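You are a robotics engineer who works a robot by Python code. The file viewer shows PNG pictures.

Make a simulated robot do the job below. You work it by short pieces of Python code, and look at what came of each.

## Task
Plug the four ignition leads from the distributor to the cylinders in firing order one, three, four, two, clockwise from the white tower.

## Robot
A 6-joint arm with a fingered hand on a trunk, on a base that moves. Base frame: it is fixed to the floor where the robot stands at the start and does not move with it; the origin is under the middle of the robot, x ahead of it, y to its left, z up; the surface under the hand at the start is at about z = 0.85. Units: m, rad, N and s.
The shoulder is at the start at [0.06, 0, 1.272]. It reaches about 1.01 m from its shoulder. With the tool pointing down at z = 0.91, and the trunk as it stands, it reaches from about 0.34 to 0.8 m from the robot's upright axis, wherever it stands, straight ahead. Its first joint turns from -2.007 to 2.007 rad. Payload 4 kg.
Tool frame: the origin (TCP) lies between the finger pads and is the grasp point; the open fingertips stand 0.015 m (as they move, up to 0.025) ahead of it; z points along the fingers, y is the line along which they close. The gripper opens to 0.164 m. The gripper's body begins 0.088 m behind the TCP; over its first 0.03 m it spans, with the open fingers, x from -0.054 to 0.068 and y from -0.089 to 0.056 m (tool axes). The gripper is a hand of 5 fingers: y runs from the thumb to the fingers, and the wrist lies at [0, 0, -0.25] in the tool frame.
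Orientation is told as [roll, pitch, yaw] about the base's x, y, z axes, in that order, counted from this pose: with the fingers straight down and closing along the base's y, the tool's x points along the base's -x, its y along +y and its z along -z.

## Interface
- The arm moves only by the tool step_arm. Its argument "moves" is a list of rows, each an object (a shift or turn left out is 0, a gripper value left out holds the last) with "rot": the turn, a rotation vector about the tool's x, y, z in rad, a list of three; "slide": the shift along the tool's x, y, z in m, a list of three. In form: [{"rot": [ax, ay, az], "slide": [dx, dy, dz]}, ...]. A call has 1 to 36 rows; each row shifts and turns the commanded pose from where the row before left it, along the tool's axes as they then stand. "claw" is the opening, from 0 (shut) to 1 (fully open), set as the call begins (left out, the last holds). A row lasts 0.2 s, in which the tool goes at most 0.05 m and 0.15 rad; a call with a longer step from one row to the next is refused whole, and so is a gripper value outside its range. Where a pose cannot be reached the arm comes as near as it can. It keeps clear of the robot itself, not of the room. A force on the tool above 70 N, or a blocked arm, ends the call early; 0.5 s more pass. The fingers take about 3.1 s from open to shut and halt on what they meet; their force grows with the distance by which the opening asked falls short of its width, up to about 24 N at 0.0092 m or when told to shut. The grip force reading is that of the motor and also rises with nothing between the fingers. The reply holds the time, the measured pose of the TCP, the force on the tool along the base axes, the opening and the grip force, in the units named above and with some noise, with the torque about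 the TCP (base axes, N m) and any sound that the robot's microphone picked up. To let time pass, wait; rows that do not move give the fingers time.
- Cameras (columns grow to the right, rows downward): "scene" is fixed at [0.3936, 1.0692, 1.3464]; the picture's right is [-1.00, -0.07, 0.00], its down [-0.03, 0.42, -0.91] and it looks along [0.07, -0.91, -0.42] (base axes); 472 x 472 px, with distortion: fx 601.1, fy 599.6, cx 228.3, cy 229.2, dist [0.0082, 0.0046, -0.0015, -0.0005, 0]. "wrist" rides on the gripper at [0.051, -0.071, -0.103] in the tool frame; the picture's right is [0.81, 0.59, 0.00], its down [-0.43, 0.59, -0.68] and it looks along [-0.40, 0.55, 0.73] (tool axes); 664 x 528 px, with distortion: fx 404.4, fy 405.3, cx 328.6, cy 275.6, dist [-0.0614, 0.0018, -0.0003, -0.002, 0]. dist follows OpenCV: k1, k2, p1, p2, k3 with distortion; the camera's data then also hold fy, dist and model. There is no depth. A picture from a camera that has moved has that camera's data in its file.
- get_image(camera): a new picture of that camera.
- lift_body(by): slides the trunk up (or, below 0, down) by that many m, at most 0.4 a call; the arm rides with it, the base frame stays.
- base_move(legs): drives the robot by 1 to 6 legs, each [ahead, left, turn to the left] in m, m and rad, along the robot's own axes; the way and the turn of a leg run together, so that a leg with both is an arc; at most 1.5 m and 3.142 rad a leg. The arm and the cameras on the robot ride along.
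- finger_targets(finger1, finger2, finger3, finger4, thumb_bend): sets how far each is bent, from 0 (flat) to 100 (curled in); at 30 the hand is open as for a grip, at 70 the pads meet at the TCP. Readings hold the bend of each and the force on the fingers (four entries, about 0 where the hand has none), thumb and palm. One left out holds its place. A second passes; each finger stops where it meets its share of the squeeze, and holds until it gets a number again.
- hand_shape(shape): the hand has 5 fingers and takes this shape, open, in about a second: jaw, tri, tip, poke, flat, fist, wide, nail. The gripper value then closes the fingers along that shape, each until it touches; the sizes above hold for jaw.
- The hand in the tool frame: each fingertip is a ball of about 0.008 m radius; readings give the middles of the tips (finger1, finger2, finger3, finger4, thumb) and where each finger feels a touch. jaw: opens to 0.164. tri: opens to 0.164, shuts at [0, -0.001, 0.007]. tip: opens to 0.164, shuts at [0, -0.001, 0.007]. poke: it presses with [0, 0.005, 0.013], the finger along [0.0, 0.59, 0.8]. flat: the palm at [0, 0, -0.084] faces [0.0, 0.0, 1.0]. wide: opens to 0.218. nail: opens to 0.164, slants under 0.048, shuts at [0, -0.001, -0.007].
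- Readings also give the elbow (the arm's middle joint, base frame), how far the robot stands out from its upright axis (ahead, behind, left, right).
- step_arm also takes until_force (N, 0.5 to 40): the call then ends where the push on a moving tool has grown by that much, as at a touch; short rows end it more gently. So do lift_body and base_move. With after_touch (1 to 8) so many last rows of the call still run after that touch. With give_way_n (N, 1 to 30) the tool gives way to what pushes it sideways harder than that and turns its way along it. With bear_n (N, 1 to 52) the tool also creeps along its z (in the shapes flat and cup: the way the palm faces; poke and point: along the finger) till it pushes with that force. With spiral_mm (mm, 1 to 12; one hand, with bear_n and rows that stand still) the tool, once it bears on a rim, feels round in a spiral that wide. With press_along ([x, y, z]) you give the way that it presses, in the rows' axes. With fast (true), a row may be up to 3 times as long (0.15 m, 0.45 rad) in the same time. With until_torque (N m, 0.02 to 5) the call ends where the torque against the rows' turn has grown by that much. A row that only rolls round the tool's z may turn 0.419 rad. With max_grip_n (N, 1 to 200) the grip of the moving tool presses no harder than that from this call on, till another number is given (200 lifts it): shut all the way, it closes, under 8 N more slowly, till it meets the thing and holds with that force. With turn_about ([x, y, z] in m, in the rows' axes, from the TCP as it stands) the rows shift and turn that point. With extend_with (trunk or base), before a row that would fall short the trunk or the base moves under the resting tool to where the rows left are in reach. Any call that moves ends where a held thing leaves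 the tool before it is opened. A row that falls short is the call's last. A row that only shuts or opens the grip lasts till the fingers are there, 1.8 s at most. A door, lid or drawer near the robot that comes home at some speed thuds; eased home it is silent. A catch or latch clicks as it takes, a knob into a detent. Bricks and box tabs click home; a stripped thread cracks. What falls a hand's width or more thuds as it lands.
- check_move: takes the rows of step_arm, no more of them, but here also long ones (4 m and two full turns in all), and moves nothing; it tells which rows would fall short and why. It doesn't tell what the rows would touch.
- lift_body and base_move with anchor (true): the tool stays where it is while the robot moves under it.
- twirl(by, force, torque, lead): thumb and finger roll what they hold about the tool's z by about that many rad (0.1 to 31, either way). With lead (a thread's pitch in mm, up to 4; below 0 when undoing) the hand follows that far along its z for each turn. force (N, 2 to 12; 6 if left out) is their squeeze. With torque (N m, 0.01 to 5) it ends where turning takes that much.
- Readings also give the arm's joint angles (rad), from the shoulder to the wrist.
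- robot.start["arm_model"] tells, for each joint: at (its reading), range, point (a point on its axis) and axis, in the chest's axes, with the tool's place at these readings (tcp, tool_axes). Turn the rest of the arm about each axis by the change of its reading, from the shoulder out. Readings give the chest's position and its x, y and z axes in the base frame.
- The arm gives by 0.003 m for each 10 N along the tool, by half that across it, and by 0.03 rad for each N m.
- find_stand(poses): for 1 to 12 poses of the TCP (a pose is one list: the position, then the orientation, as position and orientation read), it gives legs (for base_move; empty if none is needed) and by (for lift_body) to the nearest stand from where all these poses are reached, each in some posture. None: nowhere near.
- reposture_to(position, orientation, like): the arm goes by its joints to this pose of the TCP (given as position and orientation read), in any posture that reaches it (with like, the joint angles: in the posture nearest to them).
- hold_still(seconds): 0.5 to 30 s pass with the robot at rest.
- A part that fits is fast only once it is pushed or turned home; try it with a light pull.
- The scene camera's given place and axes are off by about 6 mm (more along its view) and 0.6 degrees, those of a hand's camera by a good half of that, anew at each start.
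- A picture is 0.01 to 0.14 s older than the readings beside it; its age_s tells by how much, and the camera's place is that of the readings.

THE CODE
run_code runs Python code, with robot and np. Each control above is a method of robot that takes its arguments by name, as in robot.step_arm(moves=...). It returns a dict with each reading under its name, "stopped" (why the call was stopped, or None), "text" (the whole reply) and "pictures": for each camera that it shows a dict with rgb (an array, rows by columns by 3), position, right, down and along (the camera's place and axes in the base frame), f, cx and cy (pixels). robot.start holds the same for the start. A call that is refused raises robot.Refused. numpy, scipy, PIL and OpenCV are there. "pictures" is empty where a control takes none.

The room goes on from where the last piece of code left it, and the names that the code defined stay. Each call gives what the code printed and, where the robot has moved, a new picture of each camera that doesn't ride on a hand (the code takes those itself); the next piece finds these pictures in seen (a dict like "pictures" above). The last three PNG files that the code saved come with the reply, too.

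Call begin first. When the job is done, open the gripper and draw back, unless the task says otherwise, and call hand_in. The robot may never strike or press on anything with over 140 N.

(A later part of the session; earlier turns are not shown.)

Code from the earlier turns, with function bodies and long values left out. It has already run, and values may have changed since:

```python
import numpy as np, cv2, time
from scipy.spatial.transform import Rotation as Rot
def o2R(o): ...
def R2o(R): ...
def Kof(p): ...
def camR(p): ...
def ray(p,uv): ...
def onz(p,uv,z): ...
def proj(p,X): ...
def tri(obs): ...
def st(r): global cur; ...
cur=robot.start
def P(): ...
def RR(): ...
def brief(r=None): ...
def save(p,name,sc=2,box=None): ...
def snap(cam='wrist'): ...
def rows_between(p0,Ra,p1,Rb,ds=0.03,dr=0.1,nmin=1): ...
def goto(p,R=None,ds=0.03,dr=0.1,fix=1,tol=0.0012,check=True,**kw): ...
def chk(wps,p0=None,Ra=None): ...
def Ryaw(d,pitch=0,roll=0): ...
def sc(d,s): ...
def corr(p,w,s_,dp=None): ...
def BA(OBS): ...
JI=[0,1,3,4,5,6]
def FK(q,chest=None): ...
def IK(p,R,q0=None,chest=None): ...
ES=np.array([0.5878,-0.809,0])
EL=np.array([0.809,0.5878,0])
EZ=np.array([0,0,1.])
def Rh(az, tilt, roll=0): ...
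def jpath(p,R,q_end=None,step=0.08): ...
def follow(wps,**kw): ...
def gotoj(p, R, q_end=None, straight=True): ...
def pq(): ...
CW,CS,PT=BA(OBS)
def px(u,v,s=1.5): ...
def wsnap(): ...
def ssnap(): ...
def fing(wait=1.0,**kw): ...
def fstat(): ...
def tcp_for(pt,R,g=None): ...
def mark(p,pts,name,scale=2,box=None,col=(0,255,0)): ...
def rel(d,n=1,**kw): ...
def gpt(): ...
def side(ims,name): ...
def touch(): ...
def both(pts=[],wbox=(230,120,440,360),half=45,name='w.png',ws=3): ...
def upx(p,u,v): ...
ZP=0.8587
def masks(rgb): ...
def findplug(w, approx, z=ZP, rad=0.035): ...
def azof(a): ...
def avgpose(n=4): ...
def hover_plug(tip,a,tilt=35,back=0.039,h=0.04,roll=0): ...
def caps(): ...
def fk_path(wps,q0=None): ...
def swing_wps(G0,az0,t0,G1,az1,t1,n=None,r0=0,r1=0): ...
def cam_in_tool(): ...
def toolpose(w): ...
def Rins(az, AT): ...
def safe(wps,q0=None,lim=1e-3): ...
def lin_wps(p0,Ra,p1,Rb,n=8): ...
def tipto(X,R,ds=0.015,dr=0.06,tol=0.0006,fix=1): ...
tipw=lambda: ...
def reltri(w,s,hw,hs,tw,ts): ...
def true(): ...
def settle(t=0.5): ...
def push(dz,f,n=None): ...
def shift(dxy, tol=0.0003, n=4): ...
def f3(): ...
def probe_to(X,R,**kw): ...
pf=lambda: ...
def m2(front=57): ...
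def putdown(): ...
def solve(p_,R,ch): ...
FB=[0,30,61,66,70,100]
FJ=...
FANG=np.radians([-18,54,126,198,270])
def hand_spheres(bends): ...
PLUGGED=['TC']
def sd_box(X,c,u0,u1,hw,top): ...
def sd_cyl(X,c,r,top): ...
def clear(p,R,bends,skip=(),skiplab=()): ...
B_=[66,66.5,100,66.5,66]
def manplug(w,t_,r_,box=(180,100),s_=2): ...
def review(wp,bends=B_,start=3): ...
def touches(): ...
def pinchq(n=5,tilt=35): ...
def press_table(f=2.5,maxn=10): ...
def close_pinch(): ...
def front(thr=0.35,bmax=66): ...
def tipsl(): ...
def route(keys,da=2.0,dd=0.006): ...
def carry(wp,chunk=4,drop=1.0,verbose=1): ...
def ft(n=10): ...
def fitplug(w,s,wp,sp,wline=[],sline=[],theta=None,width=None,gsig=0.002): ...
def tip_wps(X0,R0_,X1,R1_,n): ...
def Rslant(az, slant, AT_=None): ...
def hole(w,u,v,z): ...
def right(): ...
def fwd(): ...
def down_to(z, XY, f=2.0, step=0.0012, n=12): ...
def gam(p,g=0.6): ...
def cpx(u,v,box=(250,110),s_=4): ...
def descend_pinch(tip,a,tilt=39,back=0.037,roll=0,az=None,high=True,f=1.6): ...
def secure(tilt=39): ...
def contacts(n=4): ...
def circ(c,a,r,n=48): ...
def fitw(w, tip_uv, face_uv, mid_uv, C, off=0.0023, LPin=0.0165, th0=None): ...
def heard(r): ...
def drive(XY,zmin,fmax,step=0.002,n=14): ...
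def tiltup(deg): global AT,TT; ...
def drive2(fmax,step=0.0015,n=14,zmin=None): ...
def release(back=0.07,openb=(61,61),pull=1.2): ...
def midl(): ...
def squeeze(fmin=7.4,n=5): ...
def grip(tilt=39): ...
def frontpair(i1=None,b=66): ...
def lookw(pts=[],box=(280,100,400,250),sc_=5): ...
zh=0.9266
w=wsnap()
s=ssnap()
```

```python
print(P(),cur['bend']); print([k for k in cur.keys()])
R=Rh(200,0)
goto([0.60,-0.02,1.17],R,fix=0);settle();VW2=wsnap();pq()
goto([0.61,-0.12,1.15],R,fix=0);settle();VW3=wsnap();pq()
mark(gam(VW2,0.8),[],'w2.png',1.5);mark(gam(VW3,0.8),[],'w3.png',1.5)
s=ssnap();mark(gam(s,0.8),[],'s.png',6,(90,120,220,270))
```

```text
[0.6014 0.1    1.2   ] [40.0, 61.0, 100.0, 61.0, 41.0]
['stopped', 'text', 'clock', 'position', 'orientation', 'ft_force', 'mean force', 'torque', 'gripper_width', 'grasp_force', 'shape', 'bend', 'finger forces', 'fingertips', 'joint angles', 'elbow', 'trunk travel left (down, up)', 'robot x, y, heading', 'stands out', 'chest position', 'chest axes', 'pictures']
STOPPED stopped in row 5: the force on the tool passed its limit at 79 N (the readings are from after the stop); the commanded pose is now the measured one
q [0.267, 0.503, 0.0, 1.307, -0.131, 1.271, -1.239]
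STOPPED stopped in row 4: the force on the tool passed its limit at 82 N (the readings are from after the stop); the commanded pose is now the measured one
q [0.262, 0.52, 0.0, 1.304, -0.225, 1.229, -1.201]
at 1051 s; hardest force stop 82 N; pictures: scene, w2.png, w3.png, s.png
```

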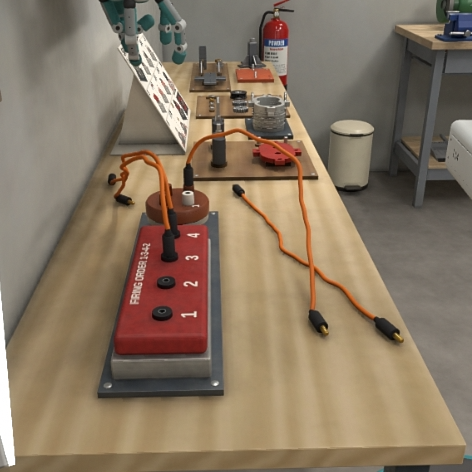

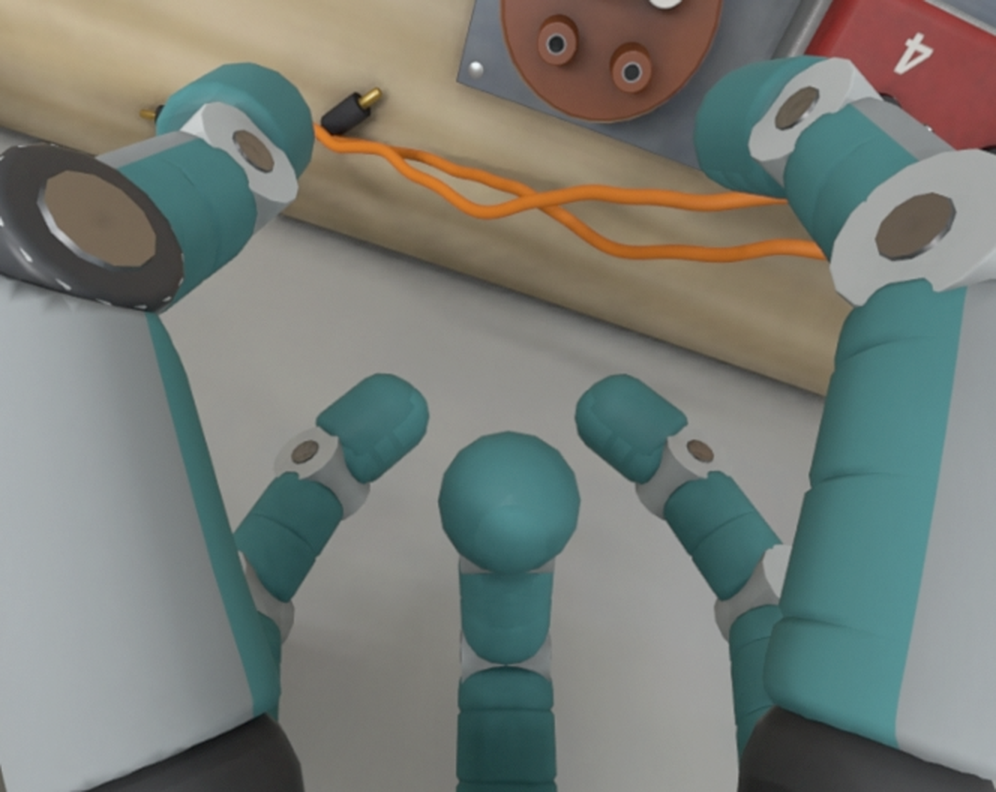

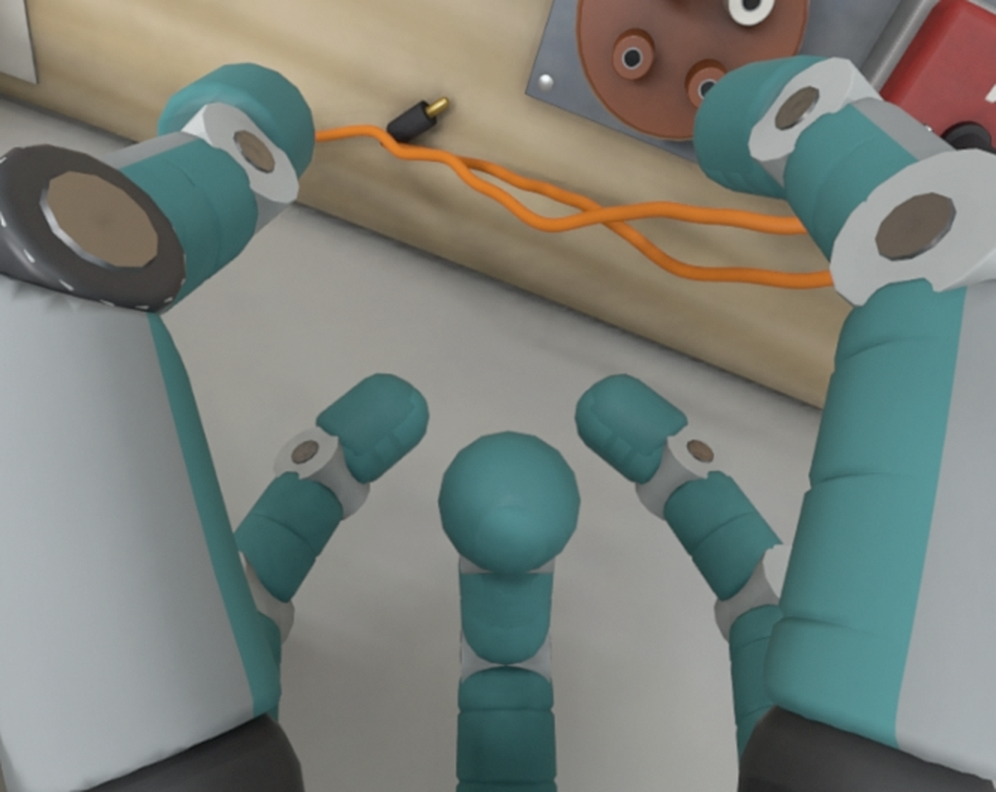

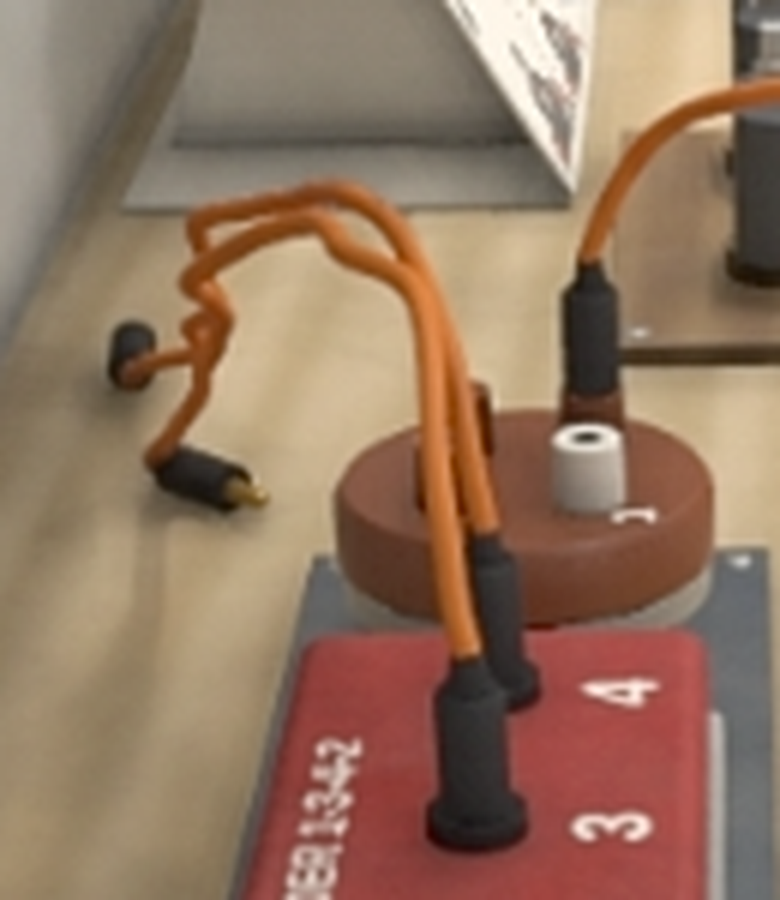

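```python
st(robot.hold_still(seconds=0.5));print(cur['text'])
print(robot.start['arm_model'])
q=np.array(cur['joint angles']);print(FK(q))
```

```text
clock: 1051.8
position: [0.6164, 0.0513, 1.1789]
orientation: [-0.176, -0.151, -0.536]
ft_force: [-0.7, 3.1, 1.2]
mean force: [-0.17, 3.62, 0.88]
torque: [-0.38, 0.02, -0.1]
gripper_width: 0.0669
grasp_force: 1.8
shape: fingers
bend: [40.0, 61.0, 100.0, 61.0, 41.0]
finger forces: [0.0, 0.1, 0.0, 0.1, 0.0, 3.9]
fingertips: [[0.0655, -0.021, 0.0057], [0.0156, 0.0217, 0.0064], [0.0134, -0.0168, -0.0469], [-0.0251, -0.0094, 0.008], [0.0001, -0.0706, 0.0064]]
joint angles: [0.262, 0.52, 0.0, 1.306, -0.223, 1.229, -1.203]
elbow: [0.2162, 0.2057, 1.4848]
trunk travel left (down, up): [-0.73, 0.26]
robot x, y, heading: [-0.0478, 0.2545, 0.018]
stands out: [0.715, 0.342, 0.31, 0.313]
chest position: [-0.0442, 0.2551, 1.2013]
chest axes: [[0.9999, 0.0146, -0.0017], [-0.0146, 0.9999, -0.0009], [0.0017, 0.0009, 1.0]]
stops so far: 2, the hardest at 82 N
{'at': [0.06004, 0.16982, 0.0, 1.98287, -0.00017, 0.9889, -1.63066], 'range': [[-1.95477, 1.95477], [-0.31416, 2.70526], [0.0, 0.0], [0.03491, 2.56563], [-2.86234, 2.86234], [-1.41372, 1.41372], [-3.00197, 3.00197]], 'point': [[0.0587, -0.0009, -0.0996], [0.0586, -0.001, 0.0004], [0.0763, -0.0021, 0.1047], [0.1561, -0.0071, 0.3416], [0.2854, -0.0148, 0.3032], [0.5148, -0.0285, 0.1524], [0.5148, -0.0285, 0.0824]], 'axis': [[0.0011, 0.0008, -1.0], [0.06, 0.9982, 0.0008], [0.0, 0.0, 0.0], [0.06, 0.9982, 0.0008], [0.8345, -0.0497, -0.5487], [0.0599, 0.9982, 0.0007], [0.0011, 0.0006, -1.0]], 'slides': [False, False, False, False, False, False, False], 'tcp': [0.515, -0.0283, -0.0977], 'tool_axes': [[-1.0, 0.0001, -0.0011], [0.0001, 1.0, 0.0006], [0.0011, 0.0006, -1.0]]}
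(array([0.6155, 0.0495, 1.1802]), array([[-0.8501,  0.5253,  0.0379],
       [ 0.505 ,  0.8333, -0.2248],
       [-0.1497, -0.1719, -0.9737]]), [array([0.0143, 0.255 , 1.1016]), array([0.0144, 0.255 , 1.2016]), array([0.2173, 0.2038, 1.4882]), array([0.3483, 0.1708, 1.4932]), array([0.6061, 0.1056, 1.4237]), array([0.6087, 0.0899, 1.3556])])
at 1052 s; pictures: scene
```

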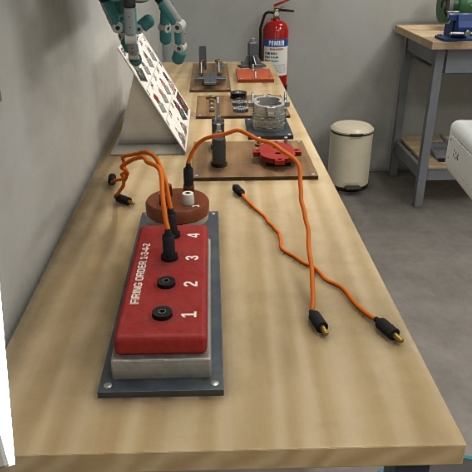

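```python
R=Rh(200,0)
r=goto([0.595,0.125,1.19],R,ds=0.01,dr=0.04,fix=0,until_force=8);settle();print(cur['mean force'],cur['torque'],P());pq()
ch=(np.array(cur['chest position']),np.eye(3))
for p_,R_ in [([0.45,0.35,1.17],Rh(200,0)),([0.47,0.36,1.22],Rh(165,-30)),([0.50,0.36,1.27],Rh(150,-52))]:
    q,e=IK(np.array(p_),R_);print(np.round(q,2),e,np.round(FK(q)[2][4],3))
```

```text
[0.35, -0.31, 0.17] [0.0, 0.03, 0.07] [0.5946 0.1219 1.1912]
q [0.246, 0.463, 0.0, 1.349, 0.017, 1.33, -1.213]
[-0.2   0.07  0.    1.93 -0.    1.14 -0.76] 1.8426939673724468e-08 [0.45 0.35 1.42]
[-0.38 -0.18  0.    2.15 -0.44  0.8   0.28] 1.3060945751383365e-10 [0.349 0.392 1.437]
[-0.56 -0.13  0.    2.13 -1.04  0.95  1.04] 9.192407033258515e-14 [0.329 0.459 1.424]
at 1056 s; pictures: scene
```

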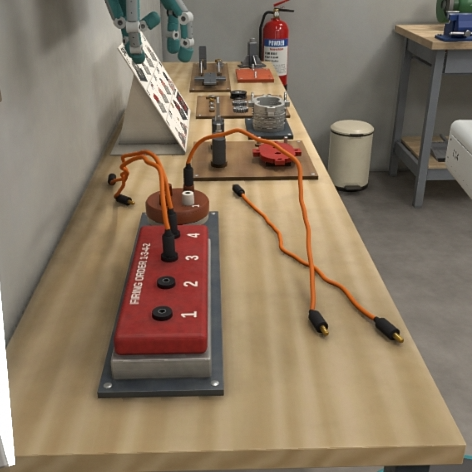

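```python
r=goto([0.47,0.30,1.18],Rh(200,0),ds=0.03,fix=0,until_force=12);print(r['stopped'])
if not r['stopped']:
    r=goto([0.47,0.34,1.21],Rh(165,-30),fix=0,until_force=12);print(r['stopped'])
if not r['stopped']:
    r=goto([0.49,0.33,1.25],Rh(140,-55),fix=0,until_force=12);print(r['stopped'])
settle();pq();VU1=wsnap();
im=mark(gam(VU1,0.8),[],None,1.5);im.rotate(180).save('w.png');print(VU1['position'],VU1['along'])
```

```text
None
None
None
q [-0.559, -0.091, 0.0, 2.164, -1.112, 1.061, 1.223]
[0.3849 0.4154 1.2347] [ 0.7605 -0.6351  0.1357]
at 1071 s; pictures: scene, w.png
```

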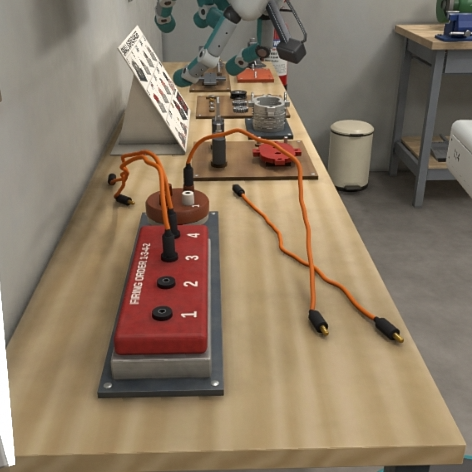

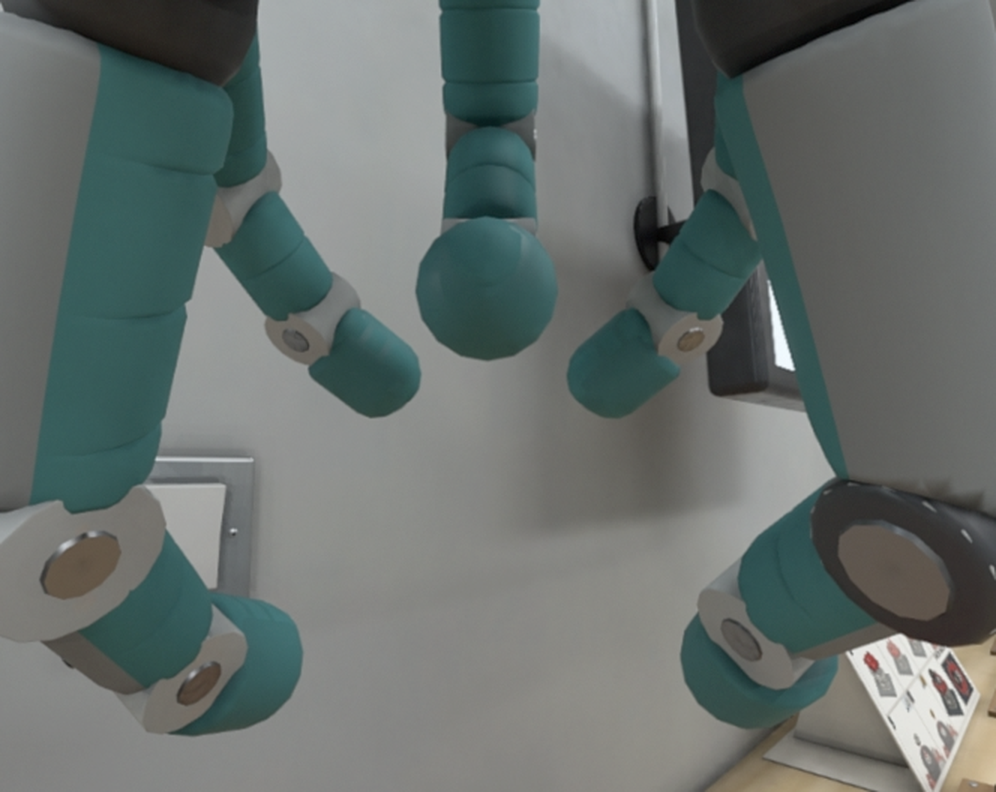

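```python
fing(finger1=20,thumb_bend=20,finger2=25,finger4=25,wait=1.0)
r=goto([0.42,0.30,1.24],Rh(122,-55),fix=0,until_force=12);print(r['stopped'])
settle();pq();VU2=wsnap();
mark(gam(VU2,0.8),[],None,1.5).rotate(180).save('w2.png');print(VU2['position'],VU2['along'])
r=goto([0.40,0.12,1.22],Rh(140,-55),fix=0,until_force=12);print(r['stopped'])
settle();pq();VU3=wsnap();
mark(gam(VU3,0.8),[],None,1.5).rotate(180).save('w3.png');print(VU3['position'],VU3['along'])
```

```text
None
q [-0.613, -0.105, 0.0, 2.208, -1.004, 1.323, 1.422]
[0.3482 0.4119 1.2233] [ 0.5294 -0.8374  0.1363]
None
q [-0.417, -0.307, 0.0, 2.416, -1.117, 1.075, 1.286]
[0.3267 0.3255 1.2156] [ 0.6306 -0.7643  0.1351]
at 1082 s; pictures: scene, w2.png, w3.png
```

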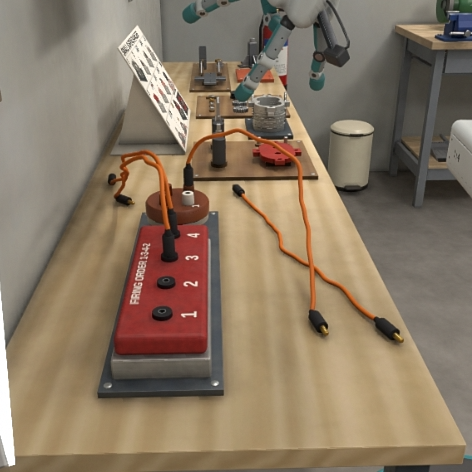

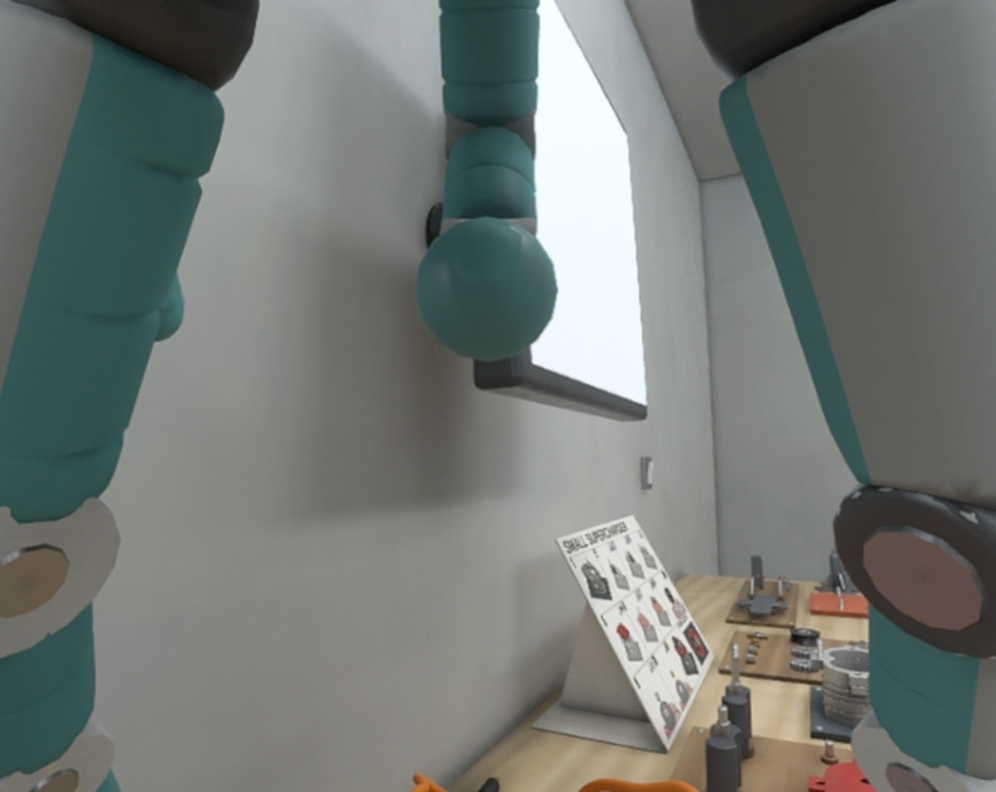

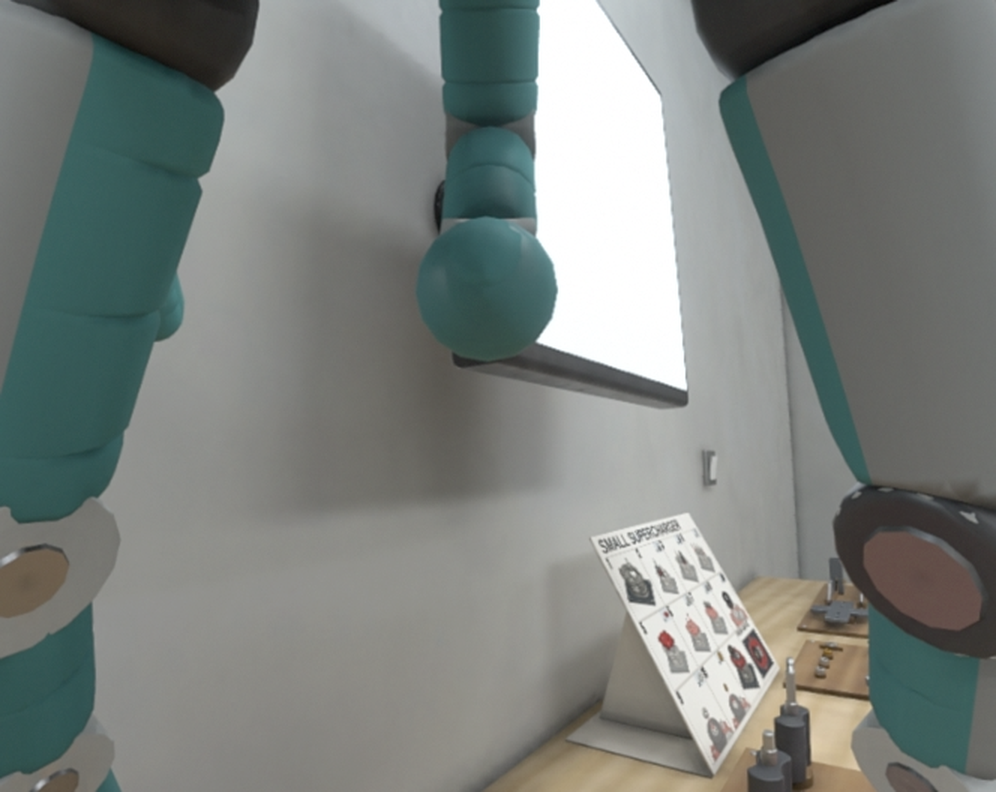

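```python
rp=lambda u,v: px(995-u,791-v)
print('near back',tri([(VU1,rp(710,393)),(VU2,rp(476,387)),(VU3,rp(456,364))]))
print('near front',tri([(VU1,rp(768,392)),(VU2,rp(522,386))]))
print('far front',tri([(VU2,rp(647,418)),(VU3,rp(688,404))]))
print('far top',tri([(VU2,rp(627,133)),(VU3,rp(661,96))]))
print(P(),cur['chest position'])
# switch corner on the wall plane
def onwall(p,uv,off=0):
    o,d=p['position'],ray(p,uv)
    if isinstance(d,tuple): o,d=d
    t=(0.782-off-o[0]-0.104*o[1])/(d[0]+0.104*d[1]);return o+t*d
print('switch',onwall(VU1,rp(254,458)),onwall(VU1,rp(254,590)),onwall(VU1,rp(160,458)))
```

```text
near back (array([0.6238, 0.0164, 1.2832]), [array([-0.7, -0.8]), array([0.7, 1.1]), array([-0.2, -0.5])])
near front (array([0.584 , 0.0095, 1.2814]), [array([ 0.1, -0.6]), array([-0.1,  0.5])])
far front (array([ 0.6208, -0.3886,  1.2812]), [array([-0.1,  0.3]), array([ 0.1, -0.3])])
far top (array([ 0.6443, -0.4127,  1.7156]), [array([ 0.2, -0.4]), array([-0.3,  0.4])])
[0.4137 0.2223 1.2327] [-0.0474, 0.2557, 1.2003]
switch [0.7508 0.2995 1.235 ] [0.7512 0.296  1.1591] [0.7455 0.3512 1.2343]
at 1082 s; pictures: none, as the robot has not moved
```

```python
def sd_panel(X):
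    X=np.atleast_2d(X);u=X[:,0]-(0.578-0.097*(X[:,1]-0.01))
    d=np.c_[-u,np.maximum(X[:,1]-0.025,-0.43-X[:,1]),1.275-X[:,2]]
    return np.linalg.norm(np.maximum(d,0),axis=1)+np.minimum(d.max(1),0)
def sd_switch(X):
    d=np.c_[0.73-X[:,0],np.maximum(X[:,1]-0.40,0.29-X[:,1]),np.maximum(X[:,2]-1.24,1.14-X[:,2])]
    return np.linalg.norm(np.maximum(d,0),axis=1)+np.minimum(d.max(1),0)
def armclear(q,ch=None):
    p,R,J=FK(q,ch)
    X=np.array([J[3]+(J[4]-J[3])*u for u in np.linspace(0,1,9)]+[J[2]]+[p+R@np.array([0,0,z]) for z in (-0.2,-0.15,-0.1,-0.05)]+[p+R@(ES*0.095-EZ*0.113)])
    r=np.array([0.06]*9+[0.075]+[0.055,0.055,0.06,0.07,0.025])
    return (sd_panel(X)-r).min(),(sd_switch(X)-r).min()
def chest(x,y,z,h=0): return (np.array([x,y,z]),Rot.from_rotvec([0,0,np.radians(h)]).as_matrix())
def review(wp,bends=B_,start=3,ch=None,q0=None,quiet=False):
    q=np.array(cur['joint angles'] if q0 is None else q0,float);F=[];A=[]
    for p_,R_ in wp:
        q,e=IK(np.array(p_),R_,q,ch);F.append(np.r_[q[JI],e]);A.append(armclear(q,ch))
    F=np.array(F);A=np.array(A)
    if not quiet: print(np.round(F[::max(1,len(F)//5),:6],2))
    print('IK err',round(F[:,-1].max(),4),'j6 range',np.round([F[:,4].min(),F[:,4].max()],2),'j7',np.round([F[:,5].min(),F[:,5].max()],2),'max step',round(np.abs(np.diff(F[:,:6],axis=0)).max(),3) if len(F)>1 else 0,'panel,switch mm',np.round(A.min(0)*1000))
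    worst={}
    for p_,R_ in wp[start:]:
        for d_,k,l in clear(p_,R_,bends):
            if d_<worst.get(k,(99,))[0]: worst[k]=(d_,l)
    print({k:v for k,v in worst.items() if v[0]<25})
    return F[:,-1].max()<1e-3 and A.min()>0.012
print('Dr',onz(VW2,px(381,93),ZP),onz(VW2,px(322,126),ZP),onz(VW3,px(448,101),ZP),onz(VW3,px(388,135),ZP))
print('Dr tri',tri([(VW2,px(381,93)),(VW3,px(448,101)),(s,(np.array([268,497])+.5)/6-.5+[90,120])]))
print('Dr boot tri',tri([(VW2,px(322,126)),(VW3,px(388,135)),(s,(np.array([155,462])+.5)/6-.5+[90,120])]))
print('Cr',onz(w,px(14,123),ZP),onz(w,px(90,131),ZP))
for nm,a,b,c in [('C corner',(363,184),(482,212),(548,225)),('C hump',(465,152),(595,193),(660,208)),('D corner',(500,207),(622,250),(685,273)),('D2',(650,186),(770,246),(835,280)),('C3',None,(385,150),(445,156))]:
    print(nm,tri([(v_,px(*u_)) for v_,u_ in ((w,a),(VW2,b),(VW3,c)) if u_]))
G_pickD=np.array([0.66,-0.10,0.859]);G_pickC=np.array([0.72,-0.13,0.859])
poses={'pickD':(G_pickD,-70,39),'pickC':(G_pickC,-75,39),'mid':([0.66,-0.03,0.91],-65,0),'TAhi':(PT['TA']+[0,0,0.048],-58,-51),'TAlo':(PT['TA']+[0,0,0.02],-58,-45),'TBhi':(PT['TB']+[0,0,0.048],-68,-51)}
for bx,by,bz in [(0.02,-0.35,1.2),(0.02,-0.45,1.2),(0.04,-0.35,1.28),(0.02,-0.35,1.1),(0.04,-0.28,1.2),(0.04,-0.4,1.3)]:
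    ch=chest(bx,by,bz);o=[]
    for k,(G_,az,t) in poses.items():
        R=Rh(az,t);q,e=IK(tcp_for(G_,R),R,[-0.4,0.9,0,1.0,0,1.2,-2.0],ch)
        o.append(f'{k}: e{e*1000:.0f} j6 {q[5]:.2f} j7 {q[6]:.2f} pan {armclear(q,ch)[0]*1000:.0f}')
    print((bx,by,bz),o)
```

```text
Dr [ 0.667  -0.044   0.8587] [ 0.7054 -0.0778  0.8587] [ 0.665  -0.0442  0.8587] [ 0.7051 -0.0766  0.8587]
Dr tri (array([ 0.665 , -0.0437,  0.8609]), [array([ 0.2, -1.3]), array([-0.2,  0.7]), array([-0.2, -0.1])])
Dr boot tri (array([ 0.7081, -0.0777,  0.857 ]), [array([0.2, 2. ]), array([-1.1,  1.8]), array([1.9, 0.6])])
Cr [ 0.7508 -0.2081  0.8587] [ 0.7397 -0.1546  0.8587]
C corner (array([0.652 , 0.0474, 0.998 ]), [array([-0.3, -0.2]), array([ 1.1, -0.5]), array([-0.9,  0.7])])
C hump (array([0.6181, 0.0911, 1.0019]), [array([0.1, 0.1]), array([-1.4, -1.4]), array([1.2, 1.4])])
D corner (array([0.6355, 0.1156, 1.0098]), [array([0.1, 0.5]), array([-1.1, -0.1]), array([ 1.1, -0.4])])
D2 (array([0.6171, 0.2012, 0.9584]), [array([-1.3,  3.6]), array([-1.3, -0.4]), array([ 3.6, -3. ])])
C3 (array([ 0.65  , -0.0116,  0.983 ]), [array([-1.8, -1.1]), array([1.8, 1.2])])
(0.02, -0.35, 1.2) ['pickD: e0 j6 1.17 j7 -1.50 pan 62', 'pickC: e0 j6 1.28 j7 -1.60 pan 49', 'mid: e0 j6 0.95 j7 -2.14 pan -23', 'TAhi: e0 j6 1.27 j7 -2.80 pan -18', 'TAlo: e0 j6 1.19 j7 -2.77 pan -10', 'TBhi: e0 j6 1.14 j7 -2.85 pan -11']
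(0.02, -0.45, 1.2) ['pickD: e0 j6 1.41 j7 -1.58 pan 96', 'pickC: e16 j6 1.41 j7 -1.63 pan 87', 'mid: e0 j6 1.11 j7 -2.02 pan -6', 'TAhi: e0 j6 1.26 j7 -2.62 pan 0', 'TAlo: e0 j6 1.20 j7 -2.58 pan 9', 'TBhi: e0 j6 1.10 j7 -2.70 pan -1']
(0.04, -0.35, 1.28) ['pickD: e0 j6 1.10 j7 -1.41 pan 41', 'pickC: e0 j6 1.21 j7 -1.53 pan 26', 'mid: e0 j6 0.81 j7 -2.12 pan -43', 'TAhi: e0 j6 1.18 j7 -2.92 pan -40', 'TAlo: e0 j6 1.09 j7 -2.88 pan -33', 'TBhi: e0 j6 1.06 j7 -2.99 pan -31']
(0.02, -0.35, 1.1) ['pickD: e0 j6 1.26 j7 -1.58 pan 81', 'pickC: e0 j6 1.36 j7 -1.66 pan 69', 'mid: e0 j6 1.11 j7 -2.14 pan -3', 'TAhi: e0 j6 1.36 j7 -2.68 pan 7', 'TAlo: e0 j6 1.28 j7 -2.66 pan 14', 'TBhi: e0 j6 1.23 j7 -2.71 pan 10']
(0.04, -0.28, 1.2) ['pickD: e0 j6 1.03 j7 -1.42 pan 39', 'pickC: e0 j6 1.12 j7 -1.53 pan 15', 'mid: e0 j6 0.84 j7 -2.22 pan -36', 'TAhi: e0 j6 1.26 j7 -2.94 pan -32', 'TAlo: e0 j6 1.17 j7 -2.91 pan -25', 'TBhi: e0 j6 1.16 j7 -2.97 pan -21']
(0.04, -0.4, 1.3) ['pickD: e0 j6 1.20 j7 -1.45 pan 56', 'pickC: e0 j6 1.39 j7 -1.60 pan 63', 'mid: e0 j6 0.86 j7 -2.06 pan -38', 'TAhi: e0 j6 1.17 j7 -2.85 pan -36', 'TAlo: e0 j6 1.08 j7 -2.80 pan -27', 'TBhi: e0 j6 1.03 j7 -2.94 pan -29']
at 1082 s; pictures: none, as the robot has not moved
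```

```python
BG=[66,66.5,100,66.5,66]
for az in (-50,-58,-65,-70,-75,-80):
    R=Rh(az,-51);print('TA',az,clear(tcp_for(PT['TA']+[0,0,0.021],R),R,BG,skip=('TA',))[:3])
PL0=list(PLUGGED);PLUGGED.append('TA')
for az in (-45,-50,-58,-65,-70,-75):
    R=Rh(az,-51);print('TB',az,clear(tcp_for(PT['TB']+[0,0,0.021],R),R,BG,skip=('TB',))[:3])
PLUGGED[:]=PL0
res=[]
for bx in (-0.1,-0.05,0.0,0.04):
  for by in (-0.35,-0.45,-0.55):
    for bz in (0.95,1.05,1.15):
        ch=chest(bx,by,bz);o=[]
        for G_,az,t in [(PT['TA']+[0,0,0.046],-68,-51),(PT['TB']+[0,0,0.046],-62,-51)]:
            R=Rh(az,t);q,e=IK(tcp_for(G_,R),R,[-0.4,0.9,0,1.0,0,1.2,-2.0],ch)
            o+=[e*1000,q[5],q[6],q[3],armclear(q,ch)[0]*1000]
        if o[0]<1 and o[5]<1: print((bx,by,bz),np.round(o,2).tolist())
```

```text
TA -50 [(-5.6, 'TB', 'f1.2'), (2.9, 'plugTC', 'f2.1'), (12.5, 'cap', 'f1.tip')]
TA -58 [(-5.6, 'TB', 'f1.2'), (-3.8, 'plugTC', 'f2.1'), (12.5, 'cap', 'f1.tip')]
TA -65 [(-10.2, 'plugTC', 'f2.1'), (-5.1, 'TB', 'f1.2'), (12.5, 'cap', 'f1.tip')]
TA -70 [(-13.7, 'plugTC', 'f2.1'), (-4.6, 'TB', 'f1.2'), (10.8, 'TC', 'f1.2')]
TA -75 [(-12.6, 'plugTC', 'f2.1'), (-2.6, 'TB', 'f1.2'), (7.3, 'TC', 'f1.1')]
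TA -80 [(-8.4, 'plugTC', 'f2.1'), (0.2, 'TB', 'f1.2'), (3.6, 'TC', 'f1.1')]
TB -45 [(5.1, 'wall', 'wrist'), (9.9, 'plugTC', 'f2.tip'), (12.1, 'cap', 'f1.tip')]
TB -50 [(8.5, 'plugTC', 'f2.tip'), (12.1, 'cap', 'f1.tip'), (15.2, 'plugTA', 'f4.tip')]
TB -58 [(6.2, 'plugTC', 'f2.2'), (12.1, 'cap', 'f1.tip'), (16.4, 'TC', 'f2.tip')]
TB -65 [(3.7, 'plugTC', 'f2.2'), (12.1, 'cap', 'f1.tip'), (15.6, 'TC', 'f2.tip')]
TB -70 [(1.4, 'plugTC', 'f2.2'), (12.1, 'cap', 'f1.tip'), (15.1, 'TC', 'f2.tip')]
TB -75 [(-0.7, 'plugTC', 'f2.2'), (12.1, 'cap', 'f1.tip'), (14.8, 'TC', 'f2.tip')]
(-0.05, -0.35, 1.15) [0.0, 1.27, -2.62, 1.07, 24.36, 0.0, 1.4, -2.67, 0.99, 19.27]
(-0.05, -0.45, 1.15) [0.0, 1.26, -2.42, 0.74, 40.58, 0.0, 1.4, -2.48, 0.67, 37.62]
(0.0, -0.35, 1.05) [0.0, 1.28, -2.56, 1.3, 30.49, 0.0, 1.41, -2.63, 1.24, 24.1]
(0.0, -0.35, 1.15) [0.0, 1.18, -2.71, 1.33, 7.81, 0.0, 1.3, -2.77, 1.27, 1.45]
(0.0, -0.45, 1.05) [0.0, 1.24, -2.39, 1.04, 40.94, 0.0, 1.37, -2.47, 1.0, 35.61]
(0.0, -0.45, 1.15) [0.0, 1.15, -2.53, 1.08, 19.9, 0.0, 1.27, -2.61, 1.04, 13.78]
(0.0, -0.55, 1.05) [0.0, 1.29, -2.13, 0.52, 63.36, 0.0, 1.41, -2.22, 0.51, 62.01]
(0.0, -0.55, 1.15) [0.0, 1.18, -2.27, 0.6, 45.69, 0.0, 1.31, -2.36, 0.59, 39.86]
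(0.04, -0.35, 1.05) [0.0, 1.22, -2.6, 1.47, 20.56, 0.0, 1.34, -2.68, 1.43, 13.56]
(0.04, -0.35, 1.15) [0.0, 1.12, -2.77, 1.5, -3.23, 0.0, 1.24, -2.82, 1.46, -9.76]
(0.04, -0.45, 0.95) [0.0, 1.28, -2.27, 1.12, 52.4, 0.21, 1.41, -2.37, 1.1, 49.99]
(0.04, -0.45, 1.05) [0.0, 1.17, -2.45, 1.24, 29.28, 0.0, 1.29, -2.53, 1.22, 22.85]
(0.04, -0.45, 1.15) [0.0, 1.08, -2.6, 1.27, 7.11, 0.0, 1.2, -2.67, 1.25, 0.17]
(0.04, -0.55, 1.05) [0.0, 1.17, -2.23, 0.86, 46.93, 0.0, 1.29, -2.33, 0.87, 40.73]
(0.04, -0.55, 1.15) [0.0, 1.08, -2.38, 0.91, 25.65, 0.0, 1.2, -2.47, 0.91, 19.01]
at 1082 s; pictures: none, as the robot has not moved
```

```python
for t,fb,h in ((-51,66,0.030),(-45,64.5,0.021),(-42,64,0.021),(-39,63,0.021)):
  for az in (-42,-46,-50,-55,-60,140,150):
    R=Rh(az,t);print('TA',t,az,clear(tcp_for(PT['TA']+[0,0,h],R),R,[fb,66.5,100,66.5,fb],skip=('TA',))[:3])
print(FB);print(FJ);print(np.degrees(FANG))
```

```text
TA -51 -42 [(-2.9, 'wall', 'wrist'), (3.5, 'TB', 'f1.2'), (9.1, 'plugTC', 'f2.1')]
TA -51 -46 [(3.4, 'TB', 'f1.2'), (5.9, 'plugTC', 'f2.1'), (8.0, 'wall', 'wrist')]
TA -51 -50 [(2.9, 'plugTC', 'f2.1'), (3.4, 'TB', 'f1.2'), (19.5, 'wall', 'wrist')]
TA -51 -55 [(-0.7, 'plugTC', 'f2.1'), (3.4, 'TB', 'f1.2'), (21.5, 'cap', 'f1.tip')]
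TA -51 -60 [(-3.7, 'plugTC', 'f2.1'), (3.4, 'TB', 'f1.2'), (20.2, 'TC', 'f1.2')]
TA -51 140 [(3.7, 'TW', 'f5.2'), (11.5, 'plugTC', 'f4.1'), (21.5, 'cap', 'f1.tip')]
TA -51 150 [(3.4, 'TW', 'f5.2'), (4.3, 'plugTC', 'f4.1'), (21.5, 'cap', 'f1.tip')]
TA -45 -42 [(-4.4, 'TB', 'f1.2'), (6.9, 'plugTC', 'f2.1'), (8.9, 'wall', 'wrist')]
TA -45 -46 [(-4.7, 'TB', 'f1.2'), (3.9, 'plugTC', 'f2.1'), (12.4, 'cap', 'f1.tip')]
TA -45 -50 [(-4.8, 'TB', 'f1.2'), (0.6, 'plugTC', 'f2.1'), (12.4, 'cap', 'f1.tip')]
TA -45 -55 [(-4.6, 'TB', 'f1.2'), (-3.9, 'plugTC', 'f2.1'), (12.4, 'cap', 'f1.tip')]
TA -45 -60 [(-8.1, 'plugTC', 'f2.1'), (-4.0, 'TB', 'f1.2'), (12.4, 'cap', 'f1.tip')]
TA -45 140 [(-3.9, 'TW', 'f5.2'), (8.9, 'plugTC', 'f4.2'), (12.4, 'cap', 'f1.tip')]
TA -45 150 [(-4.8, 'TW', 'f5.2'), (2.2, 'plugTC', 'f4.1'), (12.4, 'cap', 'f1.tip')]
TA -42 -42 [(-4.1, 'TB', 'f1.2'), (5.7, 'plugTC', 'f2.1'), (12.8, 'cap', 'f1.tip')]
TA -42 -46 [(-4.4, 'TB', 'f1.2'), (2.6, 'plugTC', 'f2.1'), (12.8, 'cap', 'f1.tip')]
TA -42 -50 [(-4.4, 'TB', 'f1.2'), (-1.0, 'plugTC', 'f2.1'), (12.8, 'cap', 'f1.tip')]
TA -42 -55 [(-5.2, 'plugTC', 'f2.1'), (-4.4, 'TB', 'f1.2'), (12.8, 'cap', 'f1.tip')]
TA -42 -60 [(-8.8, 'plugTC', 'f2.1'), (-4.0, 'TB', 'f1.2'), (12.8, 'cap', 'f1.tip')]
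TA -42 140 [(-3.6, 'TW', 'f5.2'), (8.5, 'plugTC', 'f4.1'), (12.8, 'cap', 'f1.tip')]
TA -42 150 [(-4.4, 'TW', 'f5.2'), (0.6, 'plugTC', 'f4.1'), (12.8, 'cap', 'f1.tip')]
TA -39 -42 [(-4.0, 'TB', 'f1.2'), (4.5, 'plugTC', 'f2.1'), (12.8, 'cap', 'f1.tip')]
TA -39 -46 [(-4.0, 'TB', 'f1.2'), (1.0, 'plugTC', 'f2.1'), (12.8, 'cap', 'f1.tip')]
TA -39 -50 [(-4.0, 'TB', 'f1.2'), (-2.3, 'plugTC', 'f2.1'), (12.8, 'cap', 'f1.tip')]
TA -39 -55 [(-6.0, 'plugTC', 'f2.1'), (-4.0, 'TB', 'f1.2'), (12.8, 'cap', 'f1.tip')]
TA -39 -60 [(-8.6, 'plugTC', 'f2.1'), (-4.0, 'TB', 'f1.2'), (12.8, 'cap', 'f1.tip')]
TA -39 140 [(-3.7, 'TW', 'f5.2'), (7.3, 'plugTC', 'f4.1'), (12.8, 'cap', 'f1.tip')]
TA -39 150 [(-4.0, 'TW', 'f5.2'), (-0.8, 'plugTC', 'f4.1'), (12.8, 'cap', 'f1.tip')]
[0, 30, 61, 66, 70, 100]
[[ 0.088 -0.05   0.108 -0.027  0.12  -0.012]
 [ 0.073 -0.04   0.087 -0.013  0.093  0.007]
 [ 0.054 -0.038  0.042 -0.01   0.031  0.007]
 [ 0.049 -0.038  0.034 -0.009  0.021  0.007]
 [ 0.045 -0.038  0.027 -0.009  0.013  0.007]
 [ 0.035 -0.037  0.002 -0.036 -0.018 -0.045]]
[-18.  54. 126. 198. 270.]
at 1082 s; pictures: none, as the robot has not moved
```

```python
def ev(ch,G_,az,t,q0=[-0.4,0.9,0,1.0,0,1.2,-2.0]):
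    R=Rh(az,t);q,e=IK(tcp_for(G_,R),R,q0,ch);return e*1000,q[5],q[3],armclear(q,ch)[0]*1000
for bx in (0.0,0.03,0.06):
  for by in (-0.42,-0.48,-0.54):
    for bz in (1.05,1.12,1.19):
        ch=chest(bx,by,bz)
        a=ev(ch,PT['TA']+[0,0,0.050],-51,-47);b=ev(ch,PT['TA']+[0,0,0.024],-51,-40);c=ev(ch,[0.66,-0.12,0.859],-65,39);d=ev(ch,[0.66,-0.03,0.91],-60,0)
        if a[0]<1: print((bx,by,bz),'hi',np.round(a[1:],2).tolist(),'lo',np.round(b[1:],2).tolist(),'pick',np.round(c,2).tolist(),'mid',np.round(d[1:],2).tolist())
```

```text
(0.03, -0.42, 1.12) hi [1.41, 0.95, -0.0] lo [1.33, 0.98, 6.53] pick [0.0, 1.25, 1.17, 87.4] mid [1.15, 1.06, -0.48]
(0.03, -0.42, 1.19) hi [1.34, 0.96, -16.61] lo [1.26, 0.98, -9.44] pick [0.0, 1.19, 1.11, 75.28] mid [1.04, 1.06, -14.41]
(0.03, -0.48, 1.19) hi [1.39, 0.67, 3.2] lo [1.32, 0.68, 9.65] pick [0.0, 1.33, 0.83, 94.3] mid [1.17, 0.8, -0.21]
(0.06, -0.42, 1.12) hi [1.34, 1.12, -13.29] lo [1.27, 1.14, -6.19] pick [0.0, 1.22, 1.29, 76.7] mid [1.08, 1.2, -9.83]
(0.06, -0.42, 1.19) hi [1.28, 1.12, -30.49] lo [1.19, 1.14, -22.7] pick [0.0, 1.16, 1.24, 62.8] mid [0.98, 1.21, -24.16]
(0.06, -0.48, 1.12) hi [1.36, 0.89, 1.08] lo [1.3, 0.9, 7.7] pick [0.0, 1.34, 1.05, 91.32] mid [1.18, 0.98, 1.32]
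(0.06, -0.48, 1.19) hi [1.3, 0.9, -15.5] lo [1.23, 0.9, -8.29] pick [0.0, 1.29, 0.99, 80.21] mid [1.08, 0.99, -12.43]
(0.06, -0.54, 1.19) hi [1.38, 0.49, 13.97] lo [1.34, 0.48, 21.49] pick [5.54, 1.41, 0.68, 102.8] mid [1.24, 0.64, 7.68]
at 1082 s; pictures: none, as the robot has not moved
```

```python
m2(50);print(cur['bend'])
R=Rh(170,0)
wp=lin_wps(P(),RR(),[0.38,0.22,1.16],R,8)
for azb in np.linspace(-10,-72,8):
    wp.append((np.array([-0.047,0.255,1.16])+0.45*np.array([np.cos(np.radians(azb)),np.sin(np.radians(azb)),0]),Rh(170+(azb+10)*0.75,8*(azb+10)/-62)))
if review(wp):
    r=follow(wp);settle();pq();w=wsnap();print(w['position'],w['along']);mark(gam(w,0.7),[[0.06,-0.54,0],[0.37,-0.54,0],[0.06,-0.85,0],[0.3,-0.8,0]],None,1.5).rotate(180).save('w.png')
```

```text
[48.0, 61.0, 100.0, 61.0, 50.0]
[[-0.36 -0.31  2.39 -0.99  1.    1.08]
 [-0.13 -0.31  2.31 -0.47  0.89  0.28]
 [ 0.07 -0.21  2.22 -0.07  1.03 -0.39]
 [ 0.39 -0.05  2.08 -0.    1.13 -0.71]
 [ 0.9   0.03  1.99 -0.02  1.19 -0.86]
 [ 1.37  0.14  1.88 -0.05  1.26 -0.98]]
IK err 0.0128 j6 range [0.89 1.26] j7 [-0.98  1.08] max step 0.283 panel,switch mm [143. 272.]
{}
at 1084 s; pictures: scene
```

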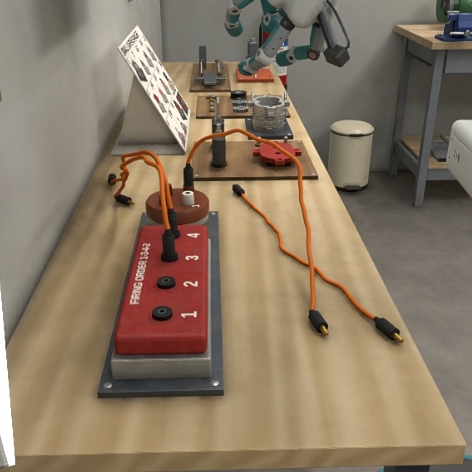

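```python
wp=lin_wps(P(),RR(),[0.445,0.24,1.22],RR(),2)
wp+=lin_wps(wp[-1][0],wp[-1][1],[0.43,0.19,1.16],Rh(170,0),8)
for azb in np.linspace(-10,-72,10):
    wp.append((np.array([-0.047,0.255,1.16])+0.48*np.array([np.cos(np.radians(azb)),np.sin(np.radians(azb)),0]),Rh(170+(azb+10)*0.75,8*(azb+10)/-62)))
if review(wp):
    r=follow(wp);settle();pq();w=wsnap();print(w['position'],w['along']);mark(gam(w,0.7),[[0.06,-0.54,0],[0.37,-0.54,0],[0.06,-0.85,0],[0.3,-0.8,0]],None,1.5).rotate(180).save('w.png')
```

```text
[[-0.42 -0.24  2.37 -1.13  1.06  1.31]
 [-0.17 -0.25  2.29 -0.67  0.82  0.55]
 [ 0.12 -0.06  2.08 -0.06  1.02 -0.45]
 [ 0.48  0.05  1.98 -0.    1.15 -0.74]
 [ 1.    0.14  1.87 -0.03  1.22 -0.89]]
IK err 0.0 j6 range [0.82 1.28] j7 [-0.97  1.34] max step 0.298 panel,switch mm [116. 242.]
{}
q [1.363, 0.213, 0.0, 1.78, -0.051, 1.281, -0.977]
[ 0.0599 -0.1413  1.2722] [ 0.3187 -0.4736 -0.821 ]
at 1094 s; pictures: scene, w.png
```

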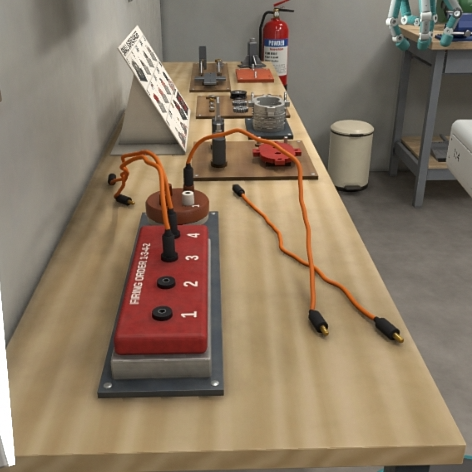

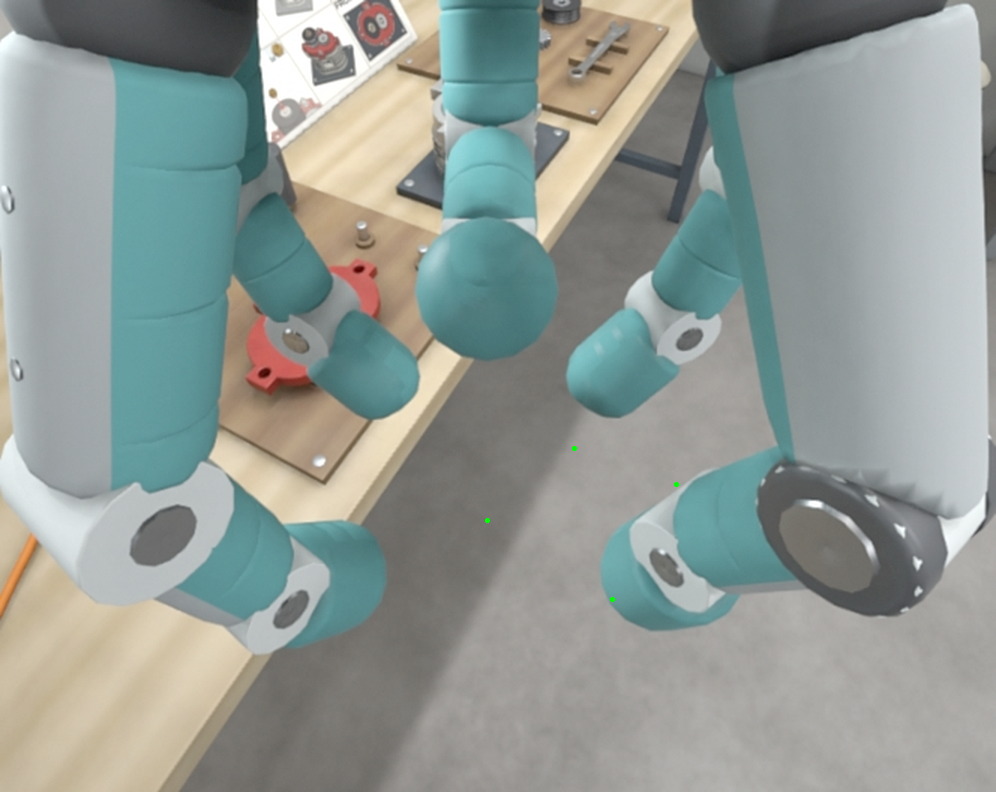

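```python
wp=[]
for azb in np.linspace(-72,0,12)[1:]:
    u=(azb+72)/72
    wp.append((np.array([-0.047,0.255,1.16])+(0.48-0.05*u)*np.array([np.cos(np.radians(azb)),np.sin(np.radians(azb)),0]),Rh(123.5+u*100,8*(1-u))))
if review(wp):
    r=follow(wp);settle();pq()
    b=cur['robot x, y, heading'];print(b)
    def base_to(x,y,**kw):
        b=cur['robot x, y, heading'];c,s_=np.cos(b[2]),np.sin(b[2]);d=np.array([x-b[0],y-b[1]])
        r=st(robot.base_move(legs=[[float(c*d[0]+s_*d[1]),float(-s_*d[0]+c*d[1]),float(-b[2])]],**kw));print(r['stopped'],r['robot x, y, heading'],r['clock']);return r
    base_to(-0.03,-0.36);base_to(0.02,-0.36);settle();print(P(),cur['chest position'],cur['stands out'])
```

```text
[[ 1.24  0.17  1.83 -0.05  1.25 -1.01]
 [ 1.01  0.1   1.92 -0.05  1.21 -1.09]
 [ 0.76  0.03  2.   -0.05  1.18 -1.16]
 [ 0.51 -0.03  2.07 -0.03  1.15 -1.24]
 [ 0.26 -0.09  2.12 -0.02  1.13 -1.31]
 [ 0.01 -0.13  2.17 -0.    1.11 -1.38]]
IK err 0.0 j6 range [1.11 1.25] j7 [-1.38 -1.01] max step 0.126 panel,switch mm [146. 279.]
{}
q [0.007, -0.14, 0.0, 2.173, -0.005, 1.112, -1.374]
[-0.0478, 0.2545, 0.018]
None [-0.0379, -0.3633, 0.001] 1103.3
None [0.0146, -0.3619, -0.003] 1104.7
[ 0.4477 -0.3639  1.1604] [0.0214, -0.3573, 1.2014] [0.493, 0.325, 0.308, 0.308]
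at 1105 s; pictures: scene
```

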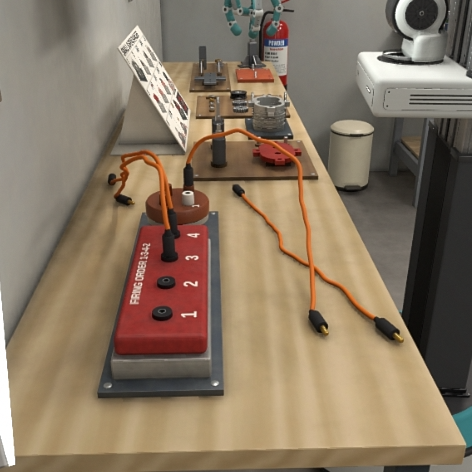

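```python
s=ssnap()
def ony(p,uv,y):
    o,d=ray(p,uv);return o+d*(y-o[1])/d[1]
print('platform',ony(s,(357,55),-0.47),ony(s,(365,85),-0.25),ony(s,(375,118),-0.25))
print('fixture post',onz(s,(219,166),0.862),ony(s,(218,112),-0.29),ony(s,(217,97),-0.36))
wp=lin_wps(P(),RR(),[0.44,-0.13,1.12],Rh(230,10),10)
wp+=lin_wps(wp[-1][0],wp[-1][1],[0.47,-0.12,0.94],Rh(235,15),8)
wp+=lin_wps(wp[-1][0],wp[-1][1],[0.56,-0.11,0.92],Rh(255,25),8)
wp+=lin_wps(wp[-1][0],wp[-1][1],[0.615,-0.10,0.92],Rh(280,32),8)
if review(wp,bends=[50,61,100,61,50]):
    r=follow(wp,until_force=None) if False else follow(wp);settle();pq();VD1=wsnap();mark(gam(VD1,0.8),[],'w.png',1.5)
    s=ssnap();mark(gam(s,0.8),[],'s.png',3,(60,0,330,270))
```

```text
platform [ 0.1865 -0.47    1.0859] [ 0.1931 -0.25    1.0598] [ 0.1647 -0.25    0.9881]
fixture post [ 0.5113 -0.2705  0.862 ] [ 0.514 -0.29   0.986] [ 0.5224 -0.36    1.004 ]
[[-0.07 -0.13  2.17 -0.02  1.11 -1.31]
 [-0.45  0.05  2.06 -0.05  1.15 -0.99]
 [-0.6   0.33  1.93 -0.07  1.08 -0.9 ]
 [-0.61  0.64  1.81 -0.14  0.96 -0.94]
 [-0.61  0.85  1.5  -0.28  1.14 -1.13]
 [-0.64  0.94  1.36 -0.45  1.19 -1.33]]
IK err 0.0 j6 range [0.93 1.2 ] j7 [-1.44 -0.88] max step 0.07 panel,switch mm [ 22. 234.]
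{}
q [-0.649, 0.963, 0.0, 1.321, -0.529, 1.19, -1.436]
at 1114 s; pictures: scene, w.png, s.png
```

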